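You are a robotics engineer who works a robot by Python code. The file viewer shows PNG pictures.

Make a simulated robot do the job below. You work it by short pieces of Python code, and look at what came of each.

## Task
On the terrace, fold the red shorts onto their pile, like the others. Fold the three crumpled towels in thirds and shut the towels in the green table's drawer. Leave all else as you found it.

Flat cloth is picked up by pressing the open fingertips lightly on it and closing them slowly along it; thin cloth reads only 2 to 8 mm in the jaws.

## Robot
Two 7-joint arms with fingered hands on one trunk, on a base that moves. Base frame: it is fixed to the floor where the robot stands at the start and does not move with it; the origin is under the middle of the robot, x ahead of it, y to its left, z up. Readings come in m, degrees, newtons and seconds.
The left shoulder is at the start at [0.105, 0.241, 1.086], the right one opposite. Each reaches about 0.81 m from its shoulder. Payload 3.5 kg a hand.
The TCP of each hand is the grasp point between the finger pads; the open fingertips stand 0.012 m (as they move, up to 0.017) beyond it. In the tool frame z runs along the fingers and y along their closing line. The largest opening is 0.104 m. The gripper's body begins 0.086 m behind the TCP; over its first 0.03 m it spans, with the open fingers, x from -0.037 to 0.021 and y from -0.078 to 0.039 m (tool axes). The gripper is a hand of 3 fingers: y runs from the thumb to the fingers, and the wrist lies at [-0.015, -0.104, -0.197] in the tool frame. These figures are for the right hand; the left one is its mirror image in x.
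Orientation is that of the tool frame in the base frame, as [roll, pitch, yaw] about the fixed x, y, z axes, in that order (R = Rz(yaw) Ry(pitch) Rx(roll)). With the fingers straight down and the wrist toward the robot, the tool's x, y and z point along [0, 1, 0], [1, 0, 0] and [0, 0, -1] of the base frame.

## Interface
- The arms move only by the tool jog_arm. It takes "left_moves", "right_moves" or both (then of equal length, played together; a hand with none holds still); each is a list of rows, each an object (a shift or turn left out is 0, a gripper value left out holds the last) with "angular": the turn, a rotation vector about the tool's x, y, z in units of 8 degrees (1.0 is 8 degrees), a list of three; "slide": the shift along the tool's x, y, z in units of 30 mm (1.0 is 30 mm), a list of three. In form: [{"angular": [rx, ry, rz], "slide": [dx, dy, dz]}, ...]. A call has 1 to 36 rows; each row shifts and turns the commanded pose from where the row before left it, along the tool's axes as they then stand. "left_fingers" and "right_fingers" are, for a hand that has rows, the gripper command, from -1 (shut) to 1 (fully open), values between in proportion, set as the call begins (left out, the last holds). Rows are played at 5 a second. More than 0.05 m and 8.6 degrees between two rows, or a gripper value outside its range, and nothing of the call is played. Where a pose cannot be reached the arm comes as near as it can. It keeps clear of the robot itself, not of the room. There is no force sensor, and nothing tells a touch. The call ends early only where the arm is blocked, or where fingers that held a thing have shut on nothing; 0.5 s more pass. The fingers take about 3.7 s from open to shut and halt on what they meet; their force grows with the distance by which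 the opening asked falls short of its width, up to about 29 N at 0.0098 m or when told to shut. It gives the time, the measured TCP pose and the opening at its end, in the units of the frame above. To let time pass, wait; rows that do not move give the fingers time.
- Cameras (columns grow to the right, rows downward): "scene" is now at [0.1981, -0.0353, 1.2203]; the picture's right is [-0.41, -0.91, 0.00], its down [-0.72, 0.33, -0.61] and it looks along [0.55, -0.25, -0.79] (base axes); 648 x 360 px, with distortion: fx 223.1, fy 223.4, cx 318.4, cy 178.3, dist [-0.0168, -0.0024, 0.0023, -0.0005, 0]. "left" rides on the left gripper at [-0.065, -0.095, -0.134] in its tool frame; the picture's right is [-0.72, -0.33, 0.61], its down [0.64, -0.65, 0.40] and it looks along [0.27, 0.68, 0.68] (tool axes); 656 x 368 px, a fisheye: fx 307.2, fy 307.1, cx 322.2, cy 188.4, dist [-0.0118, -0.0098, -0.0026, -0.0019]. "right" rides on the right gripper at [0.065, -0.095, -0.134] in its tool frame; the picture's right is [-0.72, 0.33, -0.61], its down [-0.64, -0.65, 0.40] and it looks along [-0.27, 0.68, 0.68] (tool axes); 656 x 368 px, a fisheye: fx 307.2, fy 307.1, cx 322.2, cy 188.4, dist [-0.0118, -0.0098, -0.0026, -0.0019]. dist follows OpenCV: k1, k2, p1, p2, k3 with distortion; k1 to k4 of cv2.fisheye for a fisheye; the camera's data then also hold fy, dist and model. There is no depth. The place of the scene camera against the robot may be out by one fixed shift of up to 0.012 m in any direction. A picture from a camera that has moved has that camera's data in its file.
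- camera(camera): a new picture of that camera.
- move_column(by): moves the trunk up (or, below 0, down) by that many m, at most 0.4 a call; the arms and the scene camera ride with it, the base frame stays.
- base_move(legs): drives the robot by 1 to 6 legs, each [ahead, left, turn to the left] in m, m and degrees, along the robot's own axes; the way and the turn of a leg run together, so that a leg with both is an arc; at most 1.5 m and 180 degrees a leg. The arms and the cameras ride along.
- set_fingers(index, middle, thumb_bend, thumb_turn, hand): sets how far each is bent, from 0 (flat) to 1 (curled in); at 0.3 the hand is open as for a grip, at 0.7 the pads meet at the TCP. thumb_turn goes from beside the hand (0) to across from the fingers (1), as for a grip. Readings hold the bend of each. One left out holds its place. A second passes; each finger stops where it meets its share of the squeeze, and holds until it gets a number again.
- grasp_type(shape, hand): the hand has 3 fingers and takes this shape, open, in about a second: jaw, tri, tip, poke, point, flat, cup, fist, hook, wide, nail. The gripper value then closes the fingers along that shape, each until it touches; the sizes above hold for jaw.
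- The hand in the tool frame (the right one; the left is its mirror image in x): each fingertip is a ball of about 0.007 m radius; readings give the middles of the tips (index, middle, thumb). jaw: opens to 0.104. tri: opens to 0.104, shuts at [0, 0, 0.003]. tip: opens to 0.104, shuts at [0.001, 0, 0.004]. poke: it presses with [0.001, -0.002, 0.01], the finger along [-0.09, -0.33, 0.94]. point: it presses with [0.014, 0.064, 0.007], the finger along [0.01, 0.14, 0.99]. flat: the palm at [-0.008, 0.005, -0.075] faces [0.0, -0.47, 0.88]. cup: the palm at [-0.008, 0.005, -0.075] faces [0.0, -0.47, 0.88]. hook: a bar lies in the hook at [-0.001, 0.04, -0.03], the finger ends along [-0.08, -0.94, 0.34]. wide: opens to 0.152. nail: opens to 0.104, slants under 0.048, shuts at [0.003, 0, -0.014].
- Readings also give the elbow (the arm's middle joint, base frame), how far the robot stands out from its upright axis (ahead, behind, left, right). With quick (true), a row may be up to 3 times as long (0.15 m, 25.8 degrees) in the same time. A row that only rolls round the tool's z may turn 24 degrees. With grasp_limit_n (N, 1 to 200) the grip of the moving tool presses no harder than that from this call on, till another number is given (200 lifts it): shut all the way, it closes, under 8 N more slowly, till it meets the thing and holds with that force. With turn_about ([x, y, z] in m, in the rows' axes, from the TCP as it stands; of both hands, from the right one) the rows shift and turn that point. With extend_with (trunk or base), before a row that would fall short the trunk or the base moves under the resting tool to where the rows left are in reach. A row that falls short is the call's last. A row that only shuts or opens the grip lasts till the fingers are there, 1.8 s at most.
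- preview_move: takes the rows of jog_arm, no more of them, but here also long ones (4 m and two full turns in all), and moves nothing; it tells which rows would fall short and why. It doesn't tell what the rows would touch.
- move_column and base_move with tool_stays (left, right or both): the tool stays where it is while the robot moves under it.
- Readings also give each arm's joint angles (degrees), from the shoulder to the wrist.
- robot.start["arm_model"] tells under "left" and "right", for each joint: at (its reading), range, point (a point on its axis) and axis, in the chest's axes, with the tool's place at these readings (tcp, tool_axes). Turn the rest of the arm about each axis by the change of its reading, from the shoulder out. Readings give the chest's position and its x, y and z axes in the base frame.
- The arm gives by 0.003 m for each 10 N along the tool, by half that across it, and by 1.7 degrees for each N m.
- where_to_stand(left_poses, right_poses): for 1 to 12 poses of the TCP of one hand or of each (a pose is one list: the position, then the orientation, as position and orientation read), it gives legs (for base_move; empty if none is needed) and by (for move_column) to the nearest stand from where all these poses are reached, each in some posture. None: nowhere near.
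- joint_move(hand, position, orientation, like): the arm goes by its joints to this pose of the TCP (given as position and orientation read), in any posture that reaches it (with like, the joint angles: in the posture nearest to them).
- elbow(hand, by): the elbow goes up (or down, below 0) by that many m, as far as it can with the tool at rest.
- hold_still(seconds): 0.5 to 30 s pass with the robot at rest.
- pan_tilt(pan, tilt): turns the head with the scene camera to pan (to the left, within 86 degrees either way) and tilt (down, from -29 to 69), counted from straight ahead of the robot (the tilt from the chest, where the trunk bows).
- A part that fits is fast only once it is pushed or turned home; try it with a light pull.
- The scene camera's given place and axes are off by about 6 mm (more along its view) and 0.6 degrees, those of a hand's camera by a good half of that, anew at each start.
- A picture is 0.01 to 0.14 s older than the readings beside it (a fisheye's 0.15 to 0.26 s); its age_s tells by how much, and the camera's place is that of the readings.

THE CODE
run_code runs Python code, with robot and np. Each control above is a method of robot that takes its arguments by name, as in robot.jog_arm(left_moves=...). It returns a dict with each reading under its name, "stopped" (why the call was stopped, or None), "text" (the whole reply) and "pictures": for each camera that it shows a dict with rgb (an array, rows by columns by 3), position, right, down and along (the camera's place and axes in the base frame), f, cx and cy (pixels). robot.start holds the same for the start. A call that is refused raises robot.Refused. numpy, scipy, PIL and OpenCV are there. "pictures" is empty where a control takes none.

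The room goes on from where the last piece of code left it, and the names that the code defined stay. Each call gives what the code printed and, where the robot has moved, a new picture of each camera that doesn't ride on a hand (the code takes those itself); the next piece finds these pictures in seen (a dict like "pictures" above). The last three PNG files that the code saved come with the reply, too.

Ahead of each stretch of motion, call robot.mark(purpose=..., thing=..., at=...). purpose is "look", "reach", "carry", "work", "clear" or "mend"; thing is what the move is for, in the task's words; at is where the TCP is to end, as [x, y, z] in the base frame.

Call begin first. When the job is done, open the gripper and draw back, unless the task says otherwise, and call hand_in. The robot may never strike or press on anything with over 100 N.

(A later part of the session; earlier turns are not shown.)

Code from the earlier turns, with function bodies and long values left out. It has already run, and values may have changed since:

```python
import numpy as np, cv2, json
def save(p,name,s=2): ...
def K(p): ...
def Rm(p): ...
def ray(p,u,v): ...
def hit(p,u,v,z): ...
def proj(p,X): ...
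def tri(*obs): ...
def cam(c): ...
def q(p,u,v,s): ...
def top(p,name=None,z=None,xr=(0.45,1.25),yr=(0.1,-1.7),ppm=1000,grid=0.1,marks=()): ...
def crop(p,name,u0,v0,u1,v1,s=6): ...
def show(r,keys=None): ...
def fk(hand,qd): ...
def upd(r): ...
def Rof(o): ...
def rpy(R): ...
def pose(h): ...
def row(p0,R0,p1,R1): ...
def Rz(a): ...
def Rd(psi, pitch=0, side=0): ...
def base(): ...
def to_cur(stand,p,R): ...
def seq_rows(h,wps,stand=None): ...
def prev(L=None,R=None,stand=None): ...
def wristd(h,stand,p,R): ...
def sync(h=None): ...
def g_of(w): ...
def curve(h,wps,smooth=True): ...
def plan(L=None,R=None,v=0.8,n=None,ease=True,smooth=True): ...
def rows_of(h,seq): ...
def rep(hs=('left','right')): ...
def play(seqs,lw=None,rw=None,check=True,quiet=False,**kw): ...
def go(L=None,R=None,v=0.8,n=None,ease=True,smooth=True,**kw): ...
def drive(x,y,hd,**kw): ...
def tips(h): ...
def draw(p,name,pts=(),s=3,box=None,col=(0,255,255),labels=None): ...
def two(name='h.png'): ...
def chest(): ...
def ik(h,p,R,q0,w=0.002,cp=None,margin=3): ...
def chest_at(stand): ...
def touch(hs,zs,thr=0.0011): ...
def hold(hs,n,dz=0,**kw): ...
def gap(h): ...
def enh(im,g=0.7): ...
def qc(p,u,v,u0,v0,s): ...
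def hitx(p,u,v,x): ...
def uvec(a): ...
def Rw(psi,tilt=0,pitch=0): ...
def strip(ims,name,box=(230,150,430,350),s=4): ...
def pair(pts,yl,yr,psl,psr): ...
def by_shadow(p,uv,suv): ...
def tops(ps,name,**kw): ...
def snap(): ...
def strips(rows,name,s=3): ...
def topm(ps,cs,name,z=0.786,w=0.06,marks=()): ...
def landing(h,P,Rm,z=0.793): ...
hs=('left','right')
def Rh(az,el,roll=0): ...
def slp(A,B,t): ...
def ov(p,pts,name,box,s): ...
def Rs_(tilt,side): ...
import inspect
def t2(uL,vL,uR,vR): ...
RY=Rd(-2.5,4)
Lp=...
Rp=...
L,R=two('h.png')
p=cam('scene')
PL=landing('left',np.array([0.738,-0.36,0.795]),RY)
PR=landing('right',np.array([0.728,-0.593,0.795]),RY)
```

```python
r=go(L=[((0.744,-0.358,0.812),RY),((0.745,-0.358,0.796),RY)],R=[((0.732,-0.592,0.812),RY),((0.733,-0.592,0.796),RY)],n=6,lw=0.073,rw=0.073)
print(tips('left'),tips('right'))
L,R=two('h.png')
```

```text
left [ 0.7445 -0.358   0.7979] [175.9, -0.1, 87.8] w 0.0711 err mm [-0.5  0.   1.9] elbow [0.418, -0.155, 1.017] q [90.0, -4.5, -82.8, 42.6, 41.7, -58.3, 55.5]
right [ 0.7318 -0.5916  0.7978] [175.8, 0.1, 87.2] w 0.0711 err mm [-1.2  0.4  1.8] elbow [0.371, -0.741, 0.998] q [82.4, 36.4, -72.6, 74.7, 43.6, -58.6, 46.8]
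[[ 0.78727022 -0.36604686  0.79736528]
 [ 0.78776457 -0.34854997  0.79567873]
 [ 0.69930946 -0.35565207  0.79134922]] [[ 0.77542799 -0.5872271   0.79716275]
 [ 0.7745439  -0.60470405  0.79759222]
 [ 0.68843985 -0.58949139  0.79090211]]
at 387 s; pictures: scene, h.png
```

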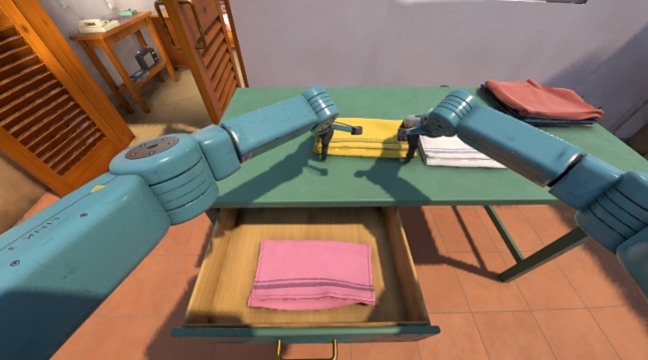

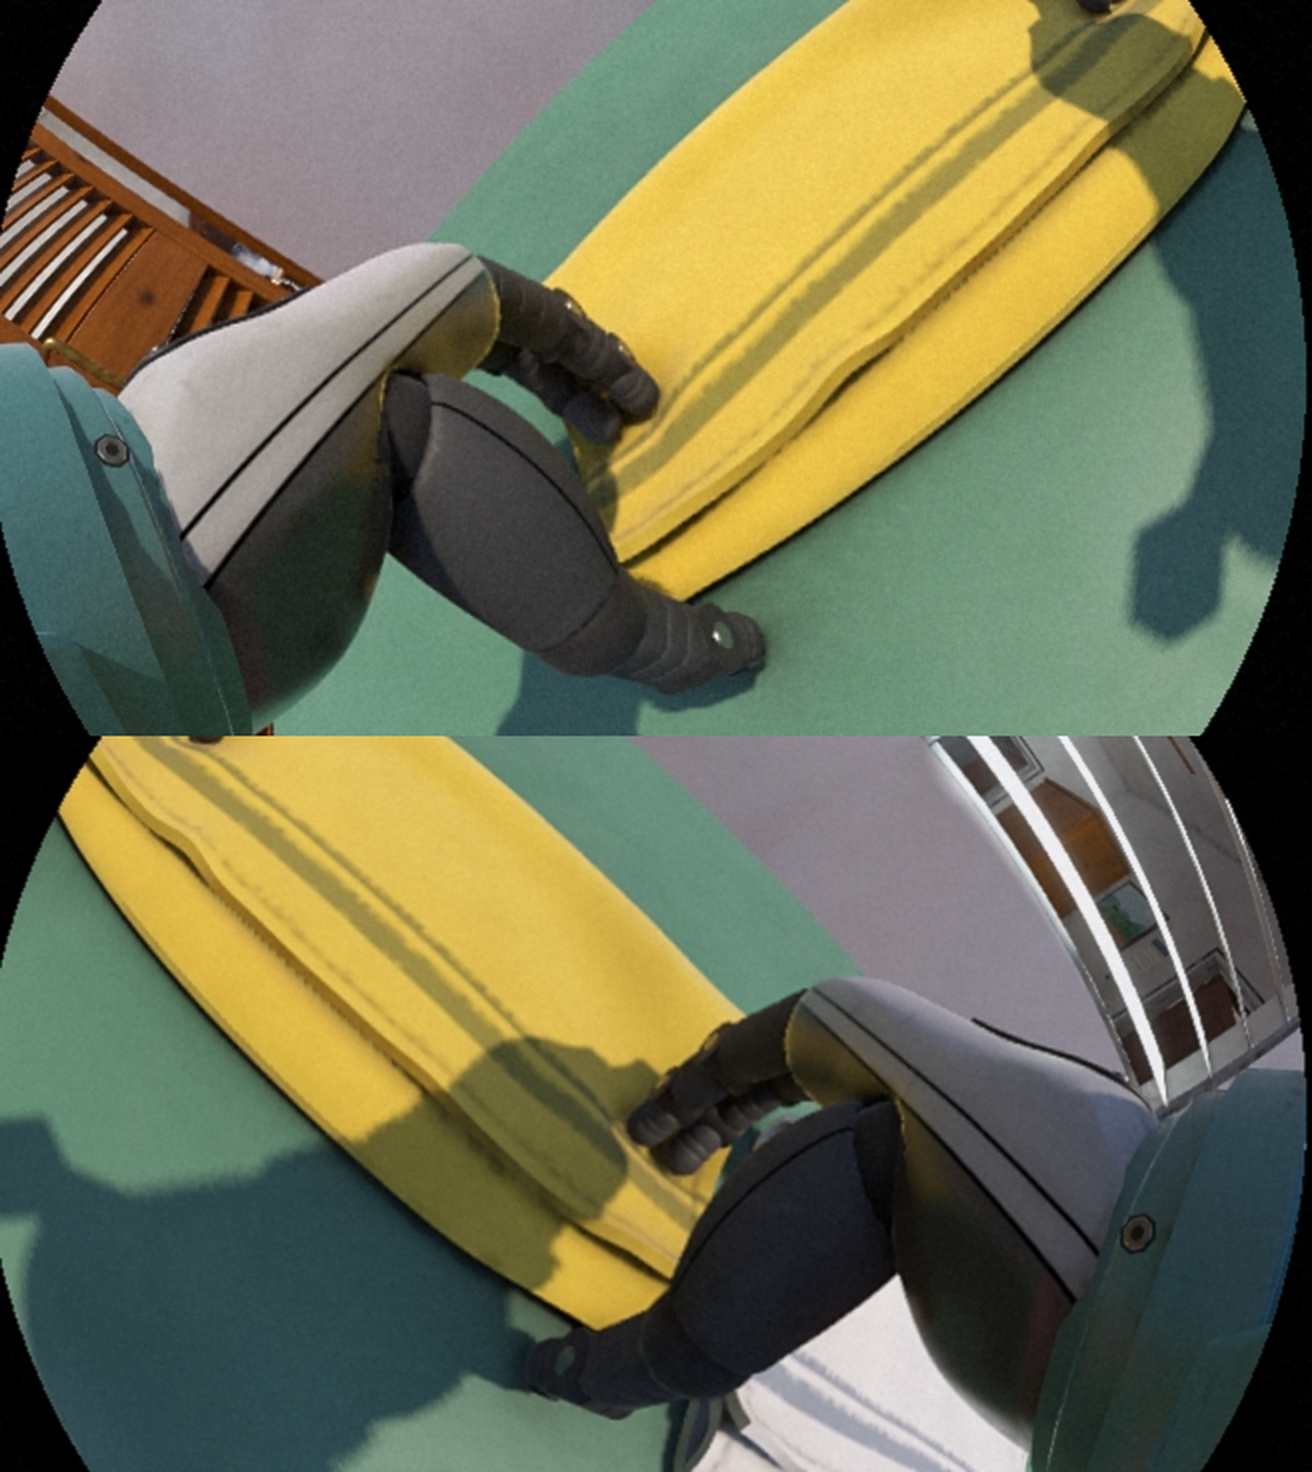

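```python
hold(hs,7,dz=-0.002,lw=0.034,rw=0.034)
print(tips('left'),tips('right'))
L,R=two('h.png')
```

```text
left [ 0.7453 -0.3583  0.7979] [175.7, 0.0, 87.7] w 0.0227 err mm [ 0.3 -0.3  3.9] elbow [0.418, -0.156, 1.016] q [90.0, -4.7, -82.7, 42.2, 41.5, -58.0, 55.3]
right [ 0.7328 -0.5912  0.7979] [175.6, 0.0, 87.3] w 0.0191 err mm [-0.2  0.8  3.9] elbow [0.372, -0.74, 0.997] q [82.3, 36.3, -72.5, 74.4, 43.5, -58.3, 46.7]
[[ 0.76308672 -0.36371818  0.79604363]
 [ 0.76419143 -0.34845021  0.79618084]
 [ 0.73009405 -0.35778935  0.79485068]] [[ 0.74930371 -0.58657229  0.79503959]
 [ 0.74984295 -0.60281573  0.79634346]
 [ 0.71917979 -0.59085802  0.79374274]]
at 389 s; pictures: scene, h.png
```

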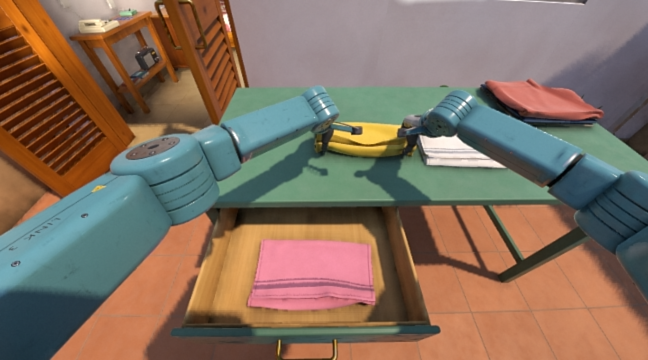

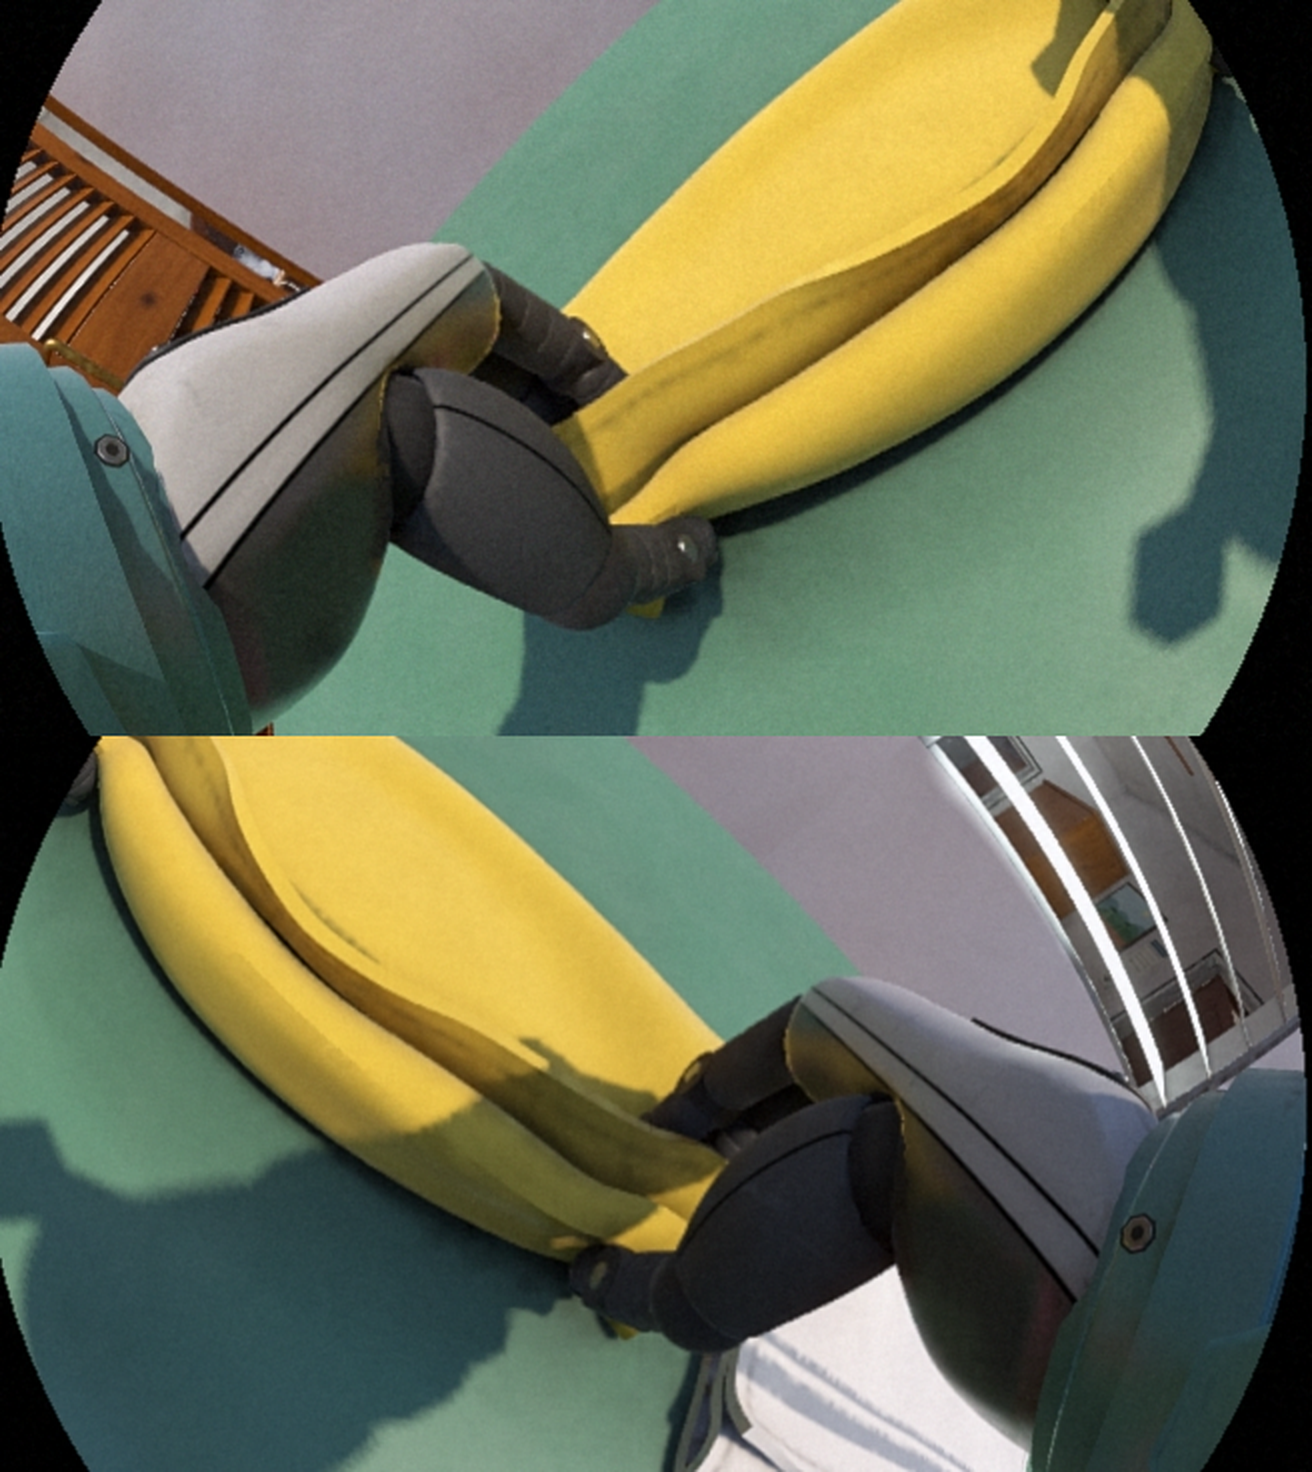

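```python
hold(hs,4,dz=0.001,lw=0,rw=0)
print(gap('left'),gap('right'))
robot.mark(purpose='carry',thing='yellow towel',at=[0.40,-0.325,0.68])
Lp=[((0.738,-0.358,0.825),Rd(-2.5,8)),((0.70,-0.35,0.89),Rd(-2,16)),((0.655,-0.32,0.937),Rd(-1,20))]
Rp=[((0.726,-0.592,0.825),Rd(-2.5,8)),((0.69,-0.584,0.89),Rd(-2,16)),((0.65,-0.554,0.937),Rd(-1,20))]
r=go(L=Lp,R=Rp,v=0.6)
print(gap('left'),gap('right'))
L,R=two('h.png')
p=cam('scene'); save(p,'s.png',2)
```

```text
left [ 0.7443 -0.3589  0.7985] [175.7, 0.1, 87.5] w 0.0108 err mm [-0.7 -0.9  3.5] elbow [0.418, -0.155, 1.016] q [90.0, -4.4, -82.7, 42.8, 41.6, -58.1, 55.4]
right [ 0.7322 -0.59    0.7988] [175.7, -0.1, 87.5] w 0.0128 err mm [-0.8  2.   3.8] elbow [0.372, -0.74, 0.998] q [82.4, 36.3, -72.5, 74.6, 43.8, -58.4, 46.6]
0.0202 0.0188
left [ 0.6548 -0.3194  0.9364] [159.7, 0.2, 88.9] w 0.0079 err mm [-0.2  0.6 -0.6] elbow [0.42, -0.031, 1.058] q [97.9, 19.3, -83.0, 101.5, 29.1, -85.3, 80.0]
right [ 0.6488 -0.5539  0.937 ] [160.2, 0.0, 88.8] w 0.0088 err mm [-1.2  0.1  0. ] elbow [0.336, -0.797, 1.031] q [86.6, 49.7, -68.4, 116.0, 32.5, -76.4, 65.3]
0.0205 0.0187
at 394 s; pictures: scene, h.png, s.png
```

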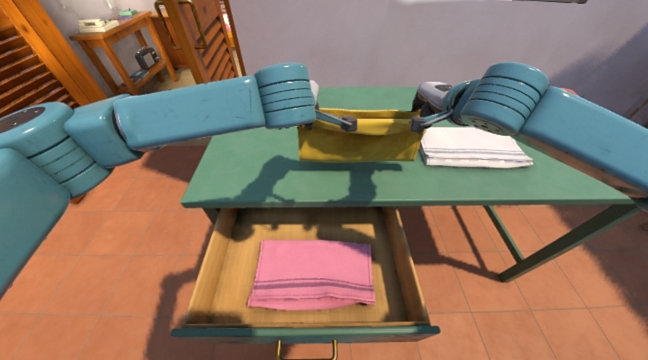

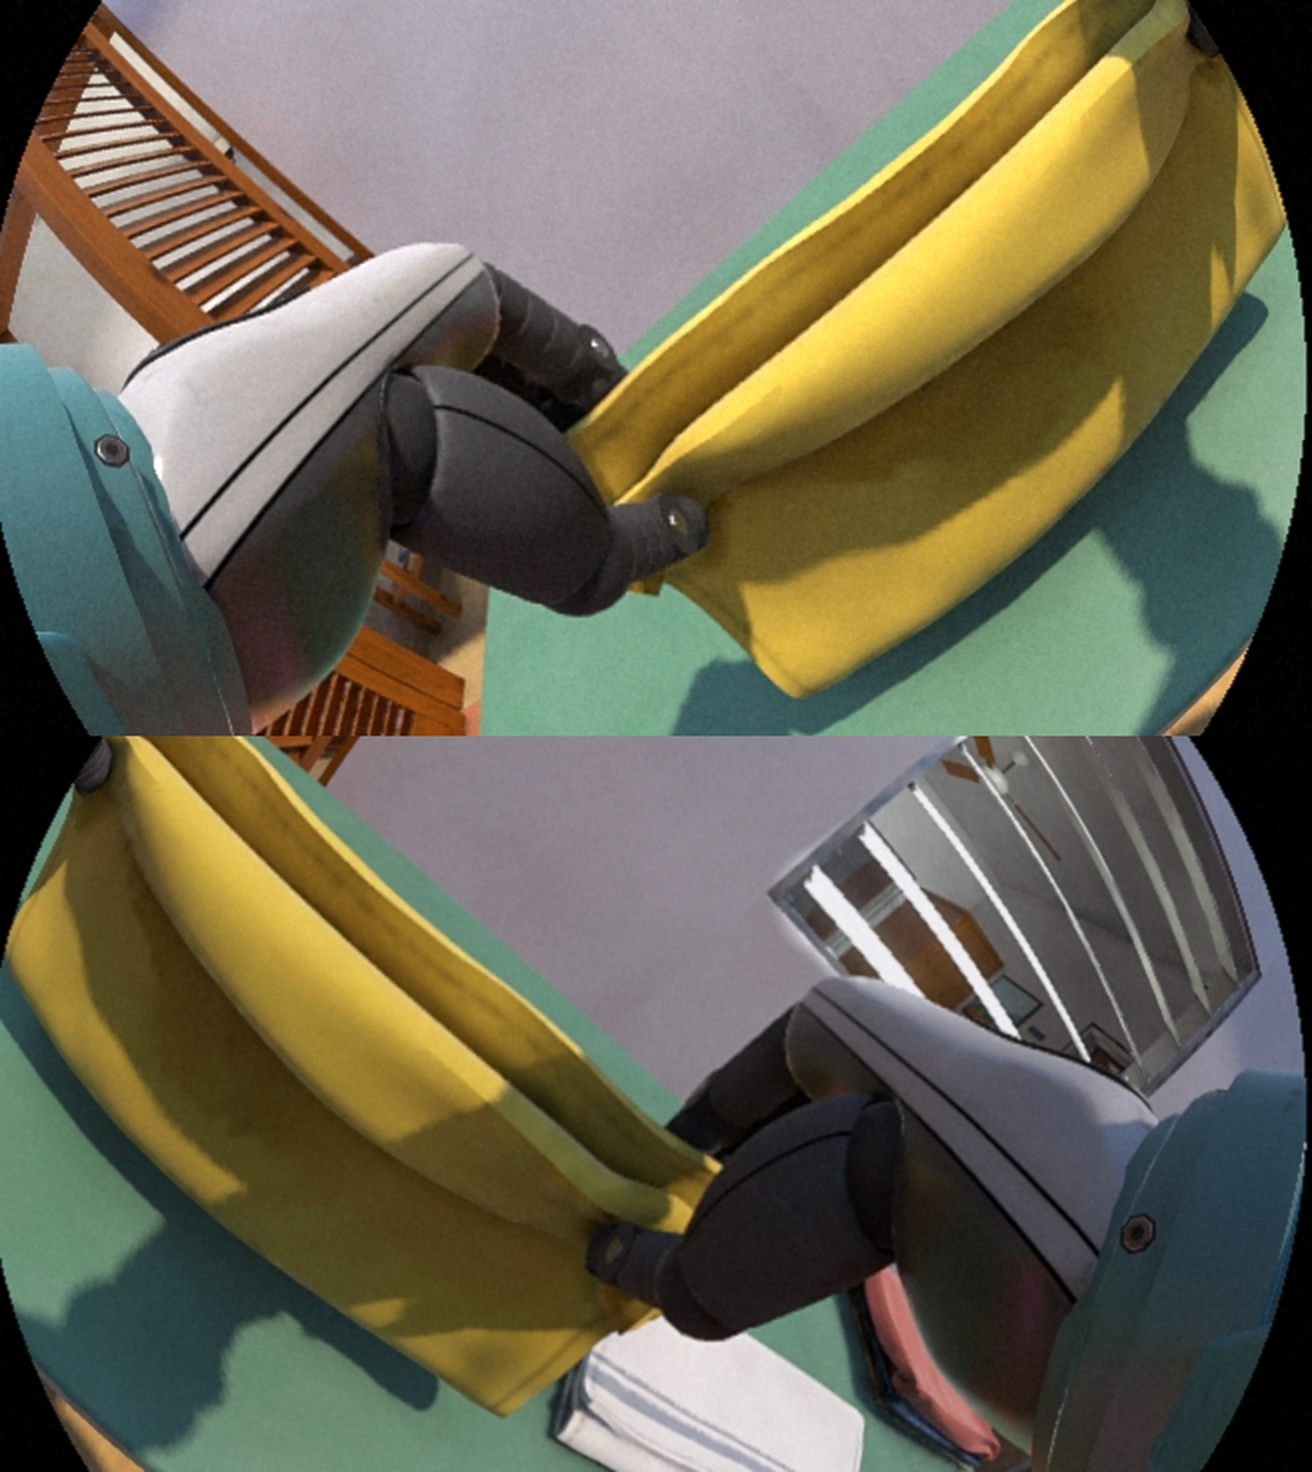

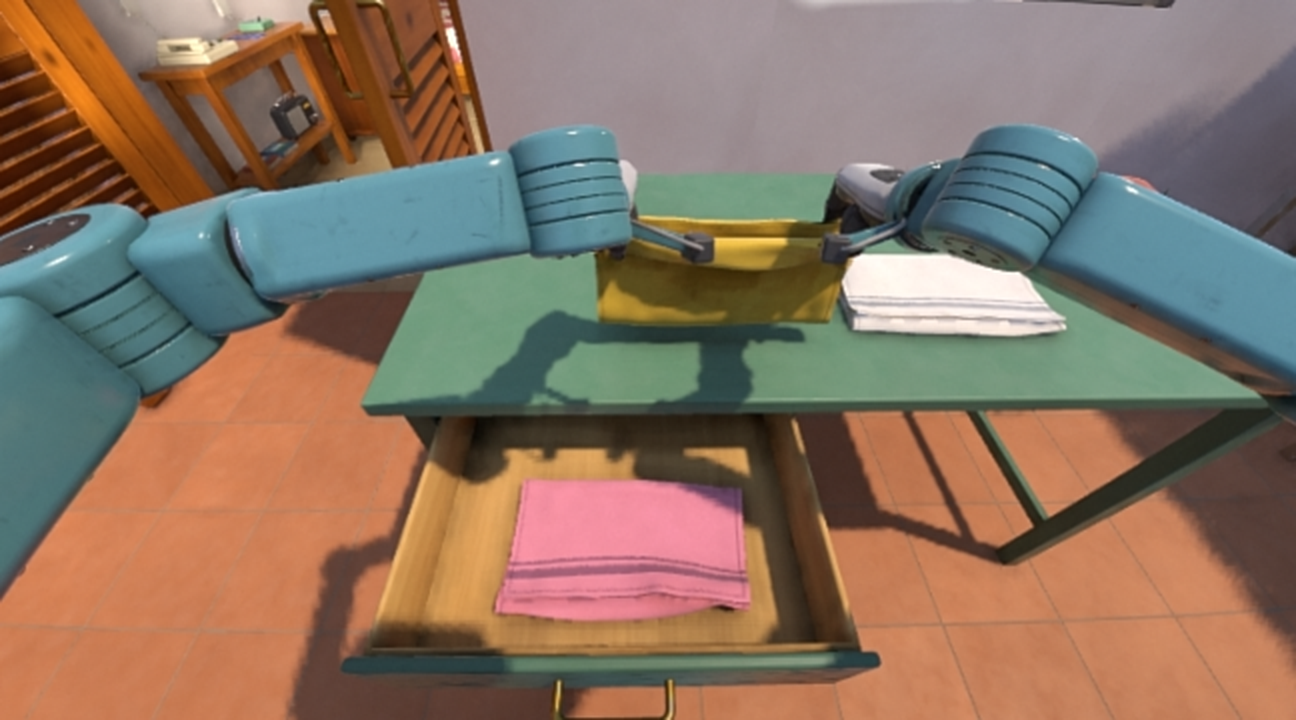

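```python
print(t2(800,695,8,945)); print(t2(1285,222,503,1415))
yl,yr=-0.211,-0.445
Lp=[((0.60,-0.26,0.938),Rw(0,17)),((0.545,-0.222,0.934),Rw(0,12)),((0.508,yl,0.912),Rw(0,8)),((0.496,yl,0.86),Rw(0,12)),((0.49,yl,0.80),Rw(0,18))]
Rp=[((0.597,-0.494,0.938),Rw(0,17)),((0.544,-0.456,0.934),Rw(0,12)),((0.508,yr,0.912),Rw(0,8)),((0.496,yr,0.86),Rw(0,12)),((0.49,yr,0.80),Rw(0,18))]
W=pair([(0.484,0.776,20),(0.463,0.747,20),(0.435,0.718,14),(0.41,0.69,6)],yl,yr,0,0)
print(prev(Lp+W['L'],Rp+W['R']))
```

```text
(array([ 0.6365, -0.2959,  0.8416]), [0.0035, 0.0035])
(array([ 0.6411, -0.5848,  0.8287]), [0.0018, 0.0018])
every row is in reach
at 396 s; pictures: scene
```

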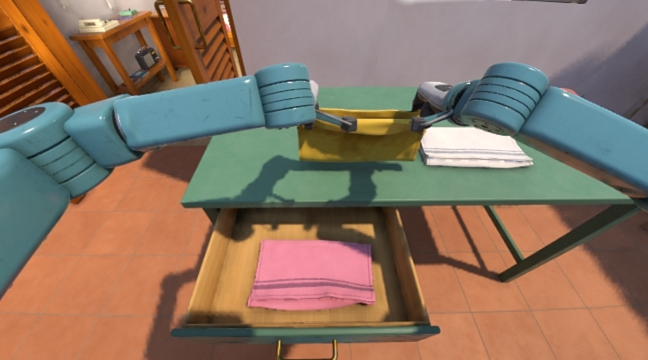

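```python
L,R=two('h.png')
p=cam('scene'); crop(p,'c.png',270,80,450,180,7)
```

```text
at 396 s; pictures: h.png, c.png
```

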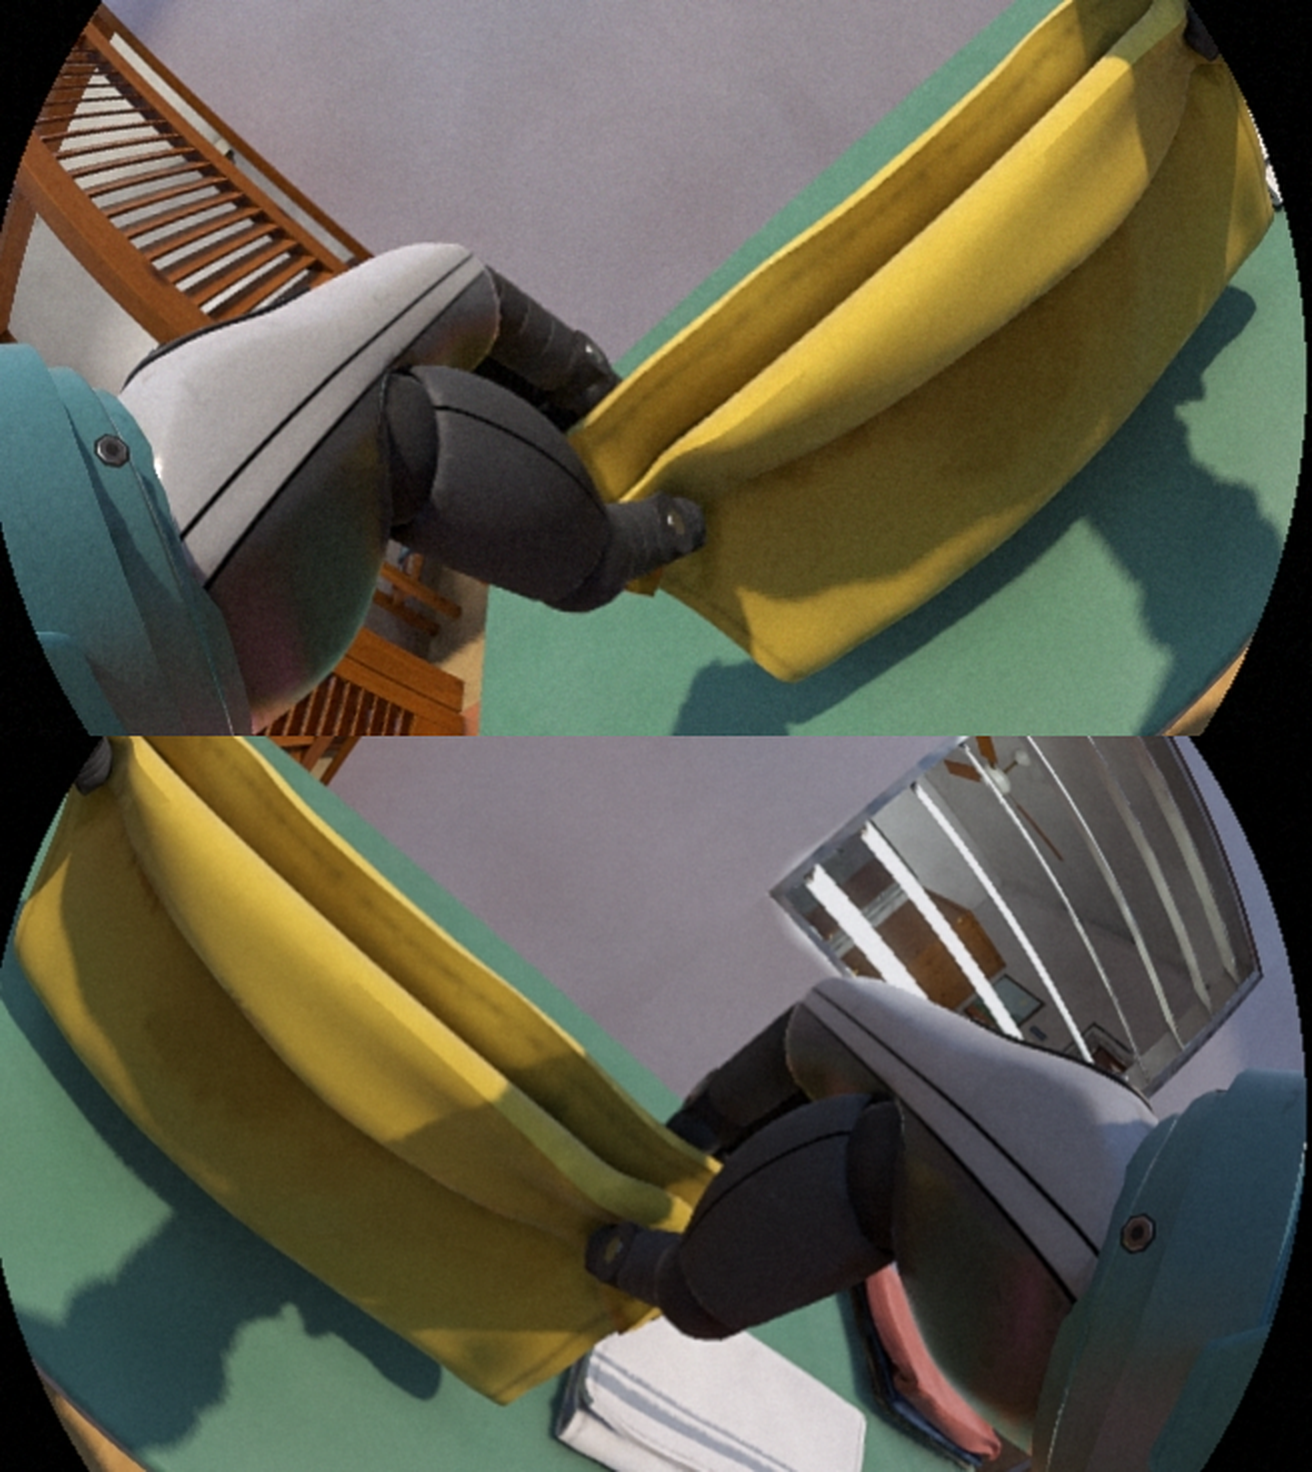

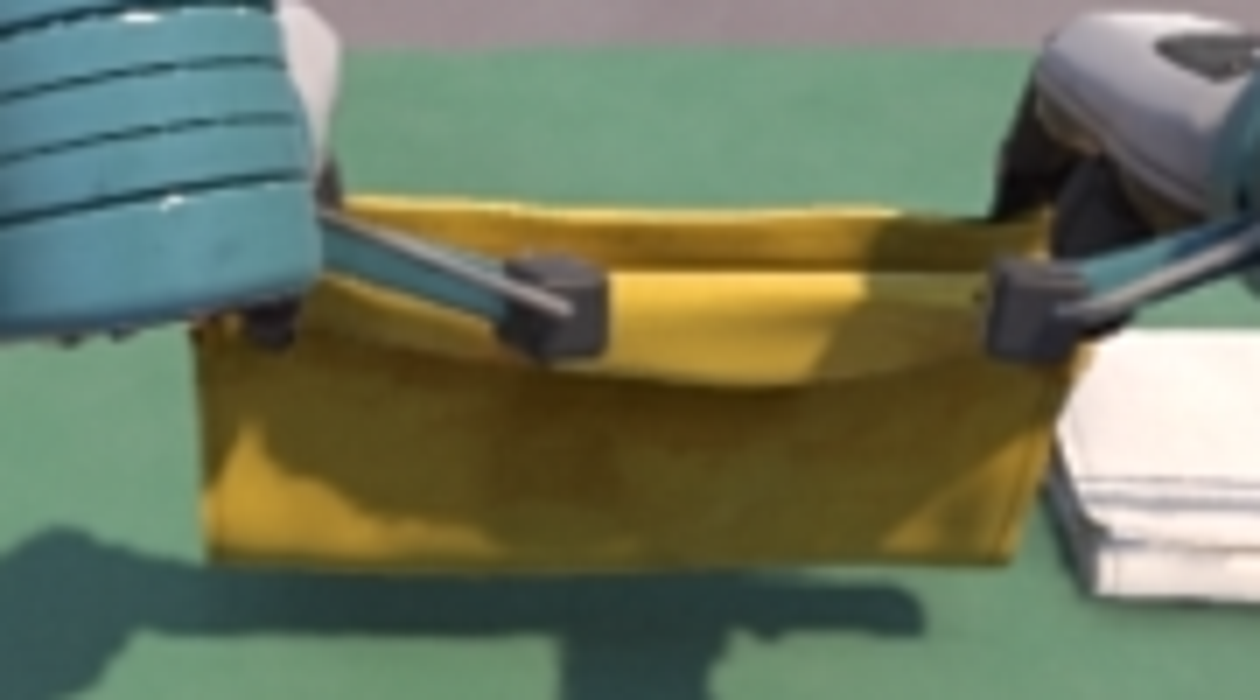

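```python
print(tri(q(L,788,681,2),qc(p,208,562,270,80,7))); print(tri(q(R,503,1404-736,2),qc(p,1010,562,270,80,7)))
print(t2(788,681,18,935),t2(1272,220,503,1404))
```

```text
(array([ 0.6388, -0.2951,  0.8435]), [0.0008, 0.0008])
(array([ 0.6361, -0.5777,  0.846 ]), [0.0025, 0.0025])
(array([ 0.6445, -0.293 ,  0.8416]), [0.0031, 0.0031]) (array([ 0.6488, -0.5847,  0.8255]), [0.0009, 0.0009])
at 396 s; pictures: none, as the robot has not moved
```

```python
Lp=[((0.60,-0.26,0.935),Rw(0,17)),((0.548,-0.222,0.925),Rw(0,12)),((0.515,yl,0.90),Rw(0,9)),((0.506,yl,0.85),Rw(0,12)),((0.503,yl,0.79),Rw(0,18))]
Rp=[((0.597,-0.494,0.935),Rw(0,17)),((0.547,-0.456,0.925),Rw(0,12)),((0.515,yr,0.90),Rw(0,9)),((0.506,yr,0.85),Rw(0,12)),((0.503,yr,0.79),Rw(0,18))]
r=go(L=Lp,R=Rp,v=0.65)
if r is not None:
    W=pair([(0.496,0.764,20),(0.471,0.739,20),(0.441,0.713,14),(0.416,0.691,6)],yl,yr,0,0)
    r=go(**W,v=0.5)
L,R=two('h.png')
p=cam('scene'); save(p,'s.png',2)
```

```text
left [ 0.502  -0.2108  0.789 ] [162.1, 0.0, 90.1] w 0.0057 err mm [-1.   0.2 -1. ] elbow [0.343, 0.082, 0.979] q [78.6, 43.0, -98.4, 135.6, 4.1, -92.1, 96.4]
right [ 0.5019 -0.4444  0.7896] [162.1, 0.1, 90.2] w 0.0055 err mm [-1.1  0.6 -0.4] elbow [0.348, -0.739, 0.948] q [72.0, 36.2, -91.3, 132.9, 2.5, -96.6, 91.2]
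left [ 0.4153 -0.2111  0.6908] [174.2, 0.0, 90.1] w 0.0048 err mm [-0.7 -0.1 -0.2] elbow [0.316, 0.077, 0.932] q [66.5, 41.7, -105.5, 133.7, -0.6, -91.1, 101.5]
right [ 0.4149 -0.445   0.6908] [174.0, 0.0, 90.1] w 0.0042 err mm [-1.1  0.  -0.2] elbow [0.312, -0.738, 0.902] q [60.0, 35.9, -98.5, 131.1, -1.8, -95.1, 96.6]
at 401 s; pictures: scene, h.png, s.png
```

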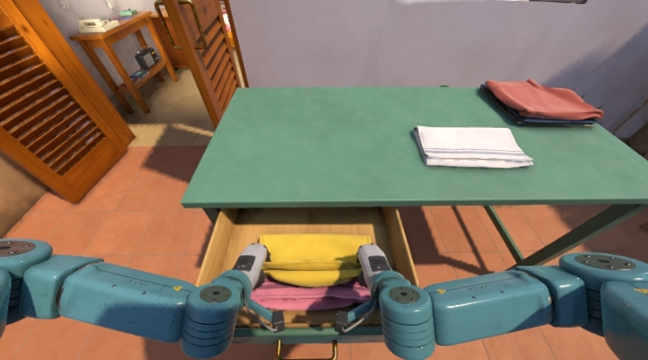

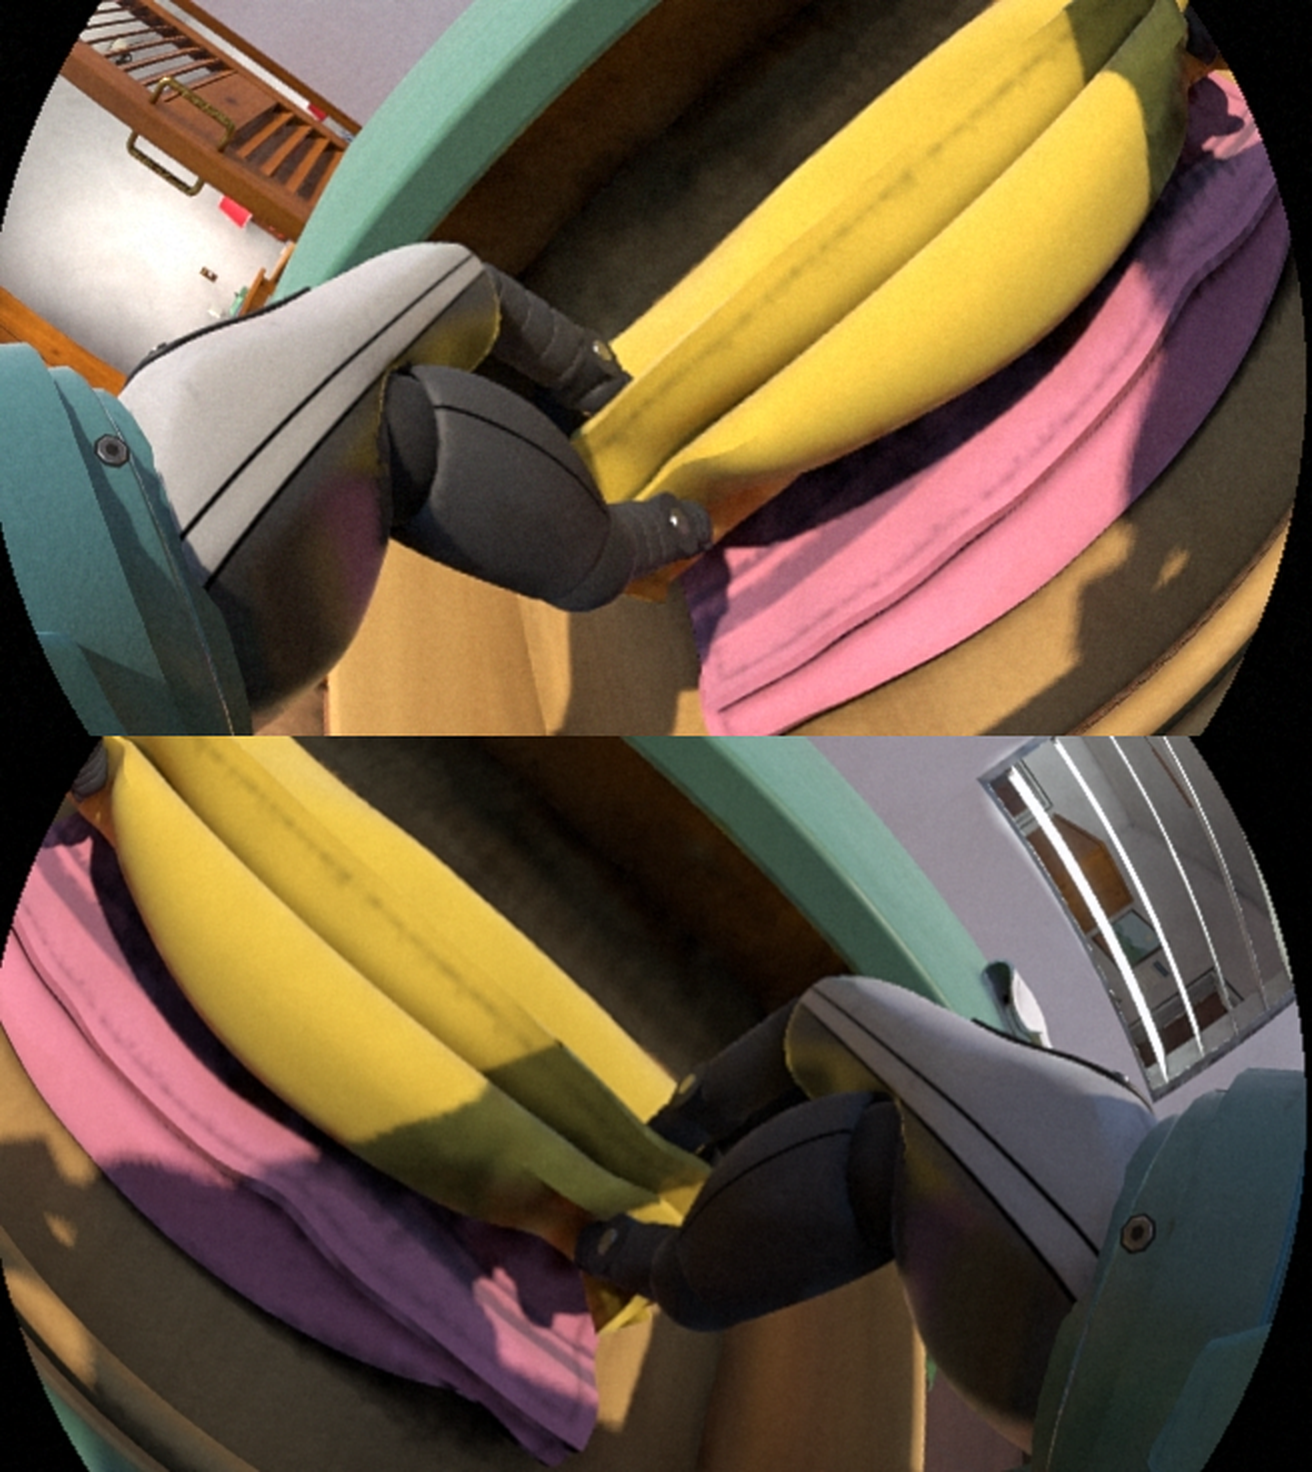

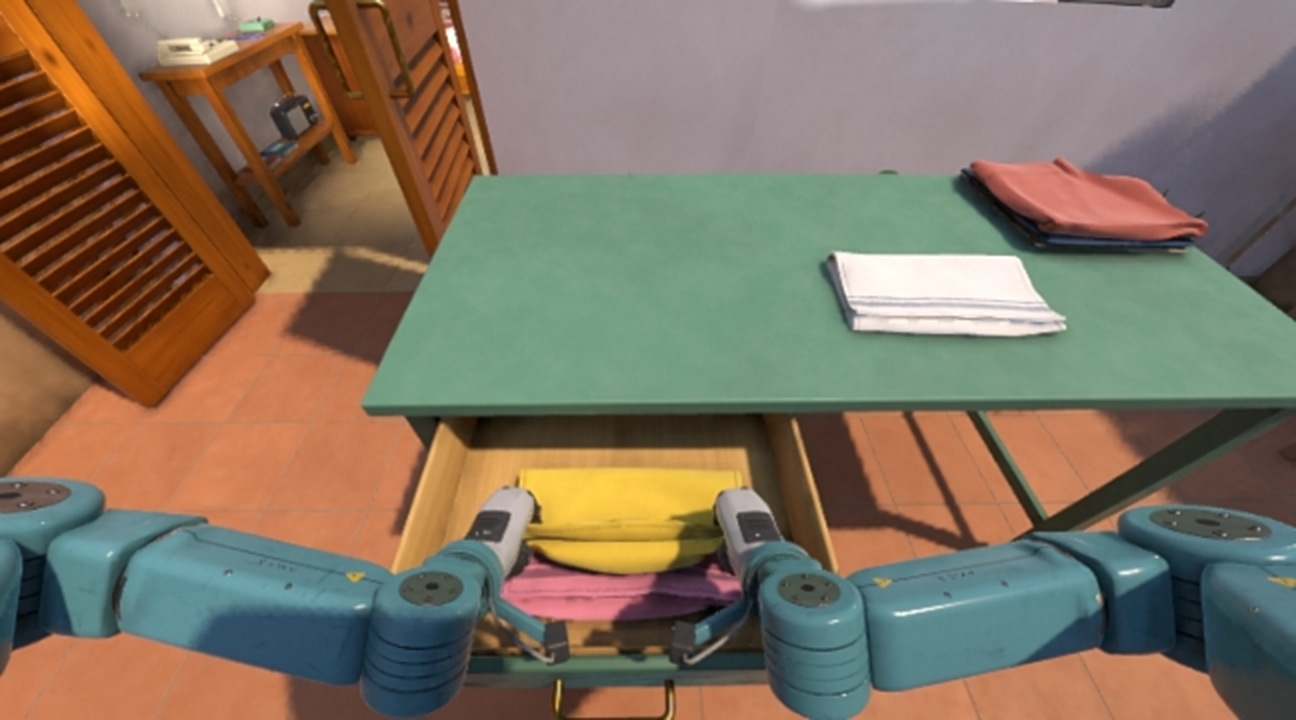

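```python
W=pair([(0.407,0.68,2)],yl,yr,0,0)
r=go(**W,n=3)
robot.mark(purpose='clear',thing='yellow towel',at=[0.372,-0.328,0.686])
hold(hs,4,lw=0.048,rw=0.048)
W=pair([(0.39,0.682,-4),(0.372,0.686,-10)],yl,yr,0,0)
r=go(**W,n=5)
L,R=two('h.png')
p=cam('scene'); save(p,'s.png',2)
```

```text
left [ 0.4064 -0.2113  0.6795] [177.9, -0.1, 90.0] w 0.0048 err mm [-0.6 -0.3 -0.5] elbow [0.315, 0.077, 0.93] q [65.8, 41.7, -104.7, 132.6, 3.0, -89.5, 100.9]
right [ 0.4062 -0.4447  0.6805] [177.9, 0.0, 89.9] w 0.0042 err mm [-0.8  0.3  0.5] elbow [0.31, -0.738, 0.9] q [59.3, 35.9, -97.4, 130.2, 2.0, -93.9, 96.1]
left [ 0.4062 -0.2112  0.6795] [178.0, -0.1, 90.1] w 0.0488 err mm [-0.8 -0.2 -0.5] elbow [0.315, 0.077, 0.93] q [65.8, 41.7, -104.7, 132.6, 3.1, -89.5, 100.9]
right [ 0.4061 -0.4447  0.6806] [177.9, 0.0, 90.0] w 0.0486 err mm [-0.9  0.3  0.6] elbow [0.31, -0.738, 0.9] q [59.3, 35.9, -97.4, 130.2, 2.0, -93.9, 96.1]
left [ 0.3714 -0.2113  0.6854] [-170.0, 0.0, 90.0] w 0.0488 err mm [-0.6 -0.3 -0.6] elbow [0.32, 0.08, 0.939] q [68.1, 42.5, -101.7, 135.7, 19.0, -89.6, 99.0]
right [ 0.371  -0.4451  0.6862] [-169.9, -0.1, 90.0] w 0.0488 err mm [-1.  -0.1  0.2] elbow [0.314, -0.7401, 0.905] q [60.4, 36.4, -93.4, 133.1, 17.7, -95.4, 94.6]
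at 406 s; pictures: scene, h.png, s.png
```

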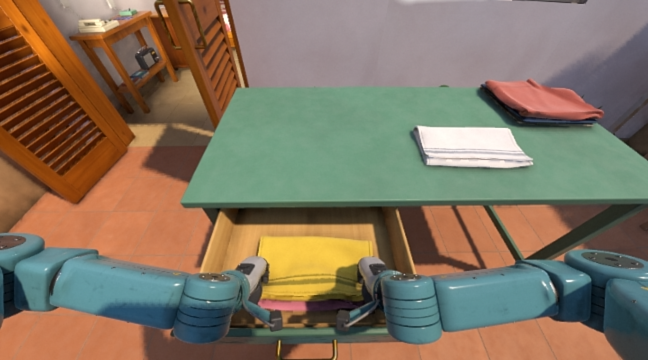

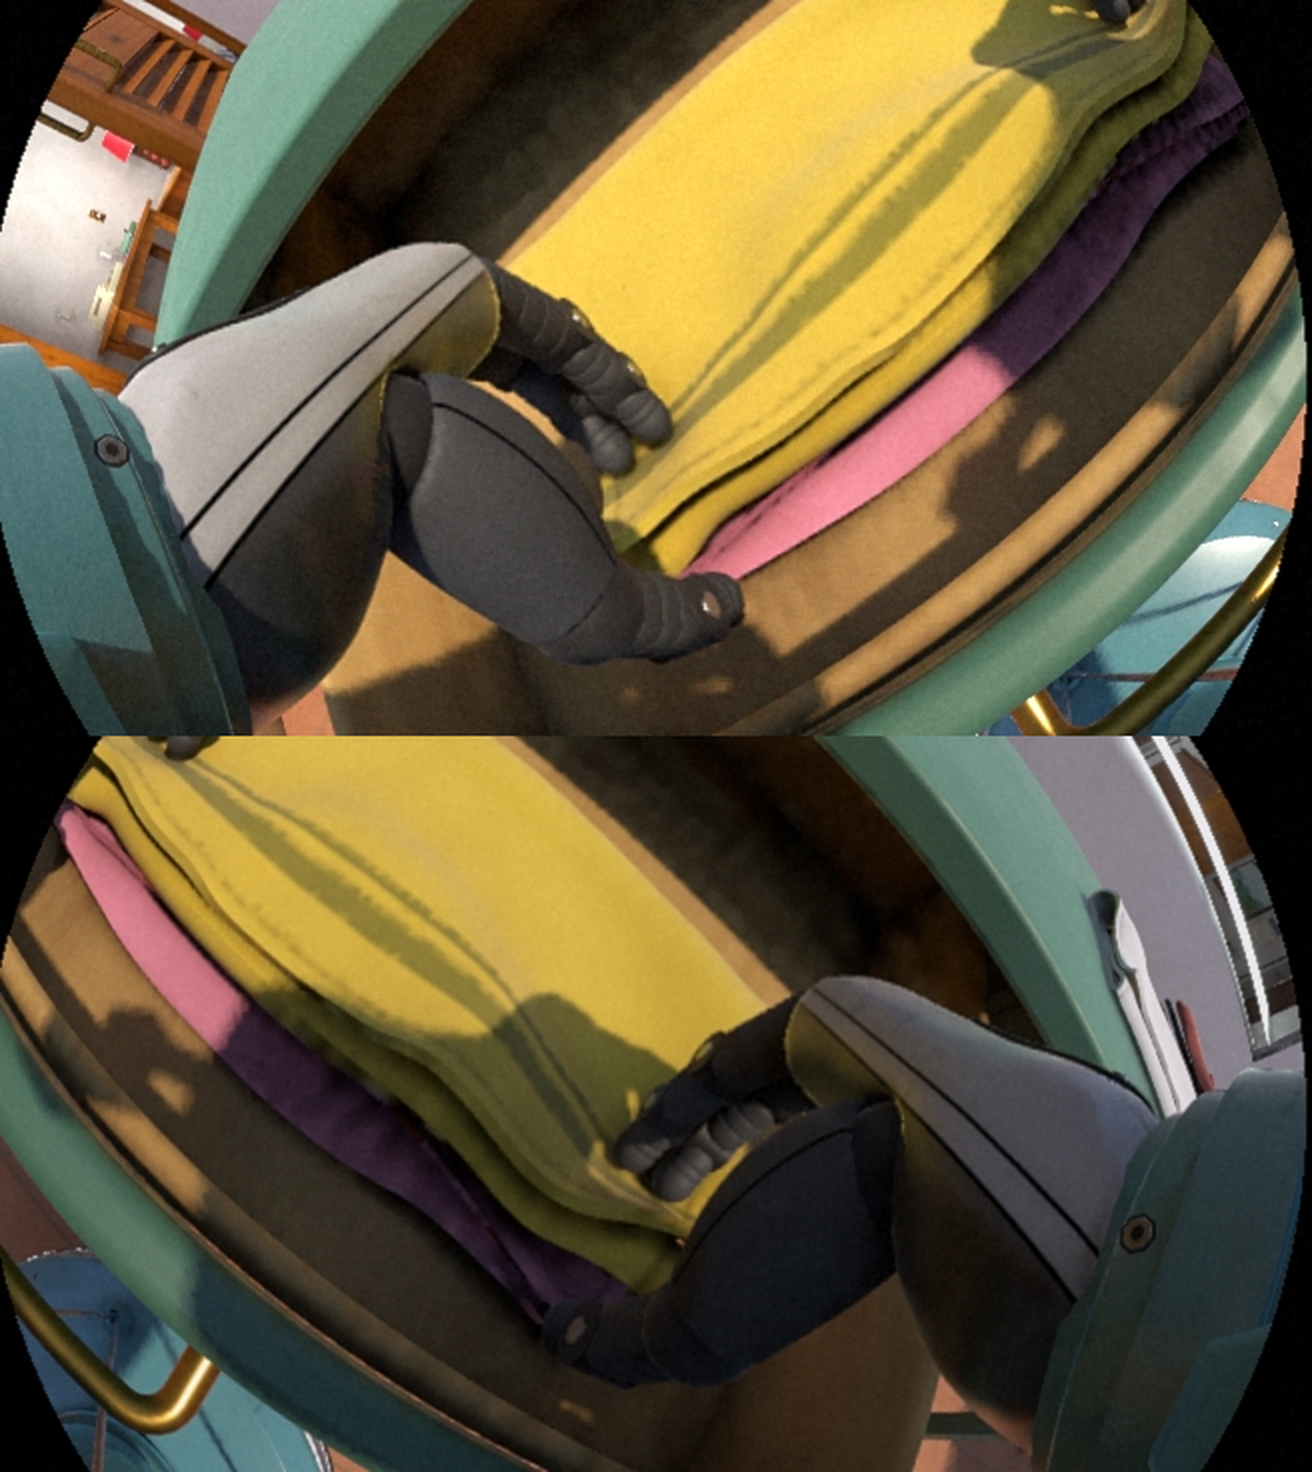

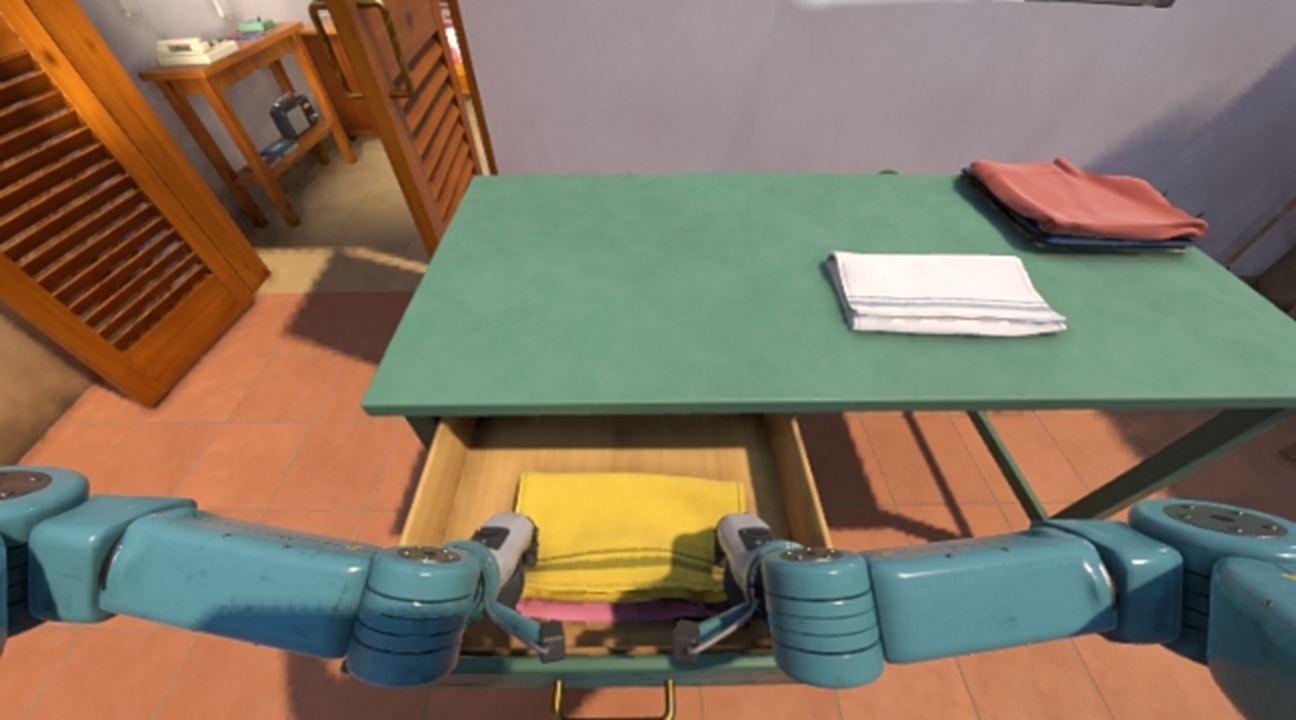

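```python
robot.mark(purpose='reach',thing='white towel',at=[0.70,-0.797,0.797])
RW=Rd(0,4)
Lp=[((0.378,yl,0.72),Rw(0,-9)),((0.43,yl-0.01,0.80),Rw(0,-4)),((0.53,-0.27,0.85),Rw(0,2)),((0.64,-0.34,0.86),RW)]
Rp=[((0.378,yr,0.72),Rw(0,-9)),((0.43,yr-0.01,0.80),Rw(0,-4)),((0.53,-0.505,0.85),Rw(0,2)),((0.64,-0.575,0.86),RW)]
r=go(L=Lp,R=Rp,v=0.85,lw=0.07,rw=0.07)
p=cam('scene'); save(p,'s.png',2)
top(p,'t.png',z=0.665,xr=(0.28,0.58),yr=(-0.08,-0.56),ppm=2000,grid=0.05)
crop(p,'c.png',225,215,405,330,7)
```

```text
left [ 0.6394 -0.3396  0.8602] [175.9, 0.1, 90.2] w 0.0669 err mm [-0.6  0.4  0.2] elbow [0.423, -0.063, 1.034] q [93.2, 13.0, -83.1, 89.2, 39.8, -83.7, 76.2]
right [ 0.6396 -0.575   0.8611] [176.2, -0.3, 90.2] w 0.0684 err mm [-0.4  0.   1.1] elbow [0.333, -0.795, 1.017] q [82.7, 49.2, -68.9, 105.5, 45.4, -73.3, 55.3]
at 408 s; pictures: scene, s.png, t.png, c.png
```

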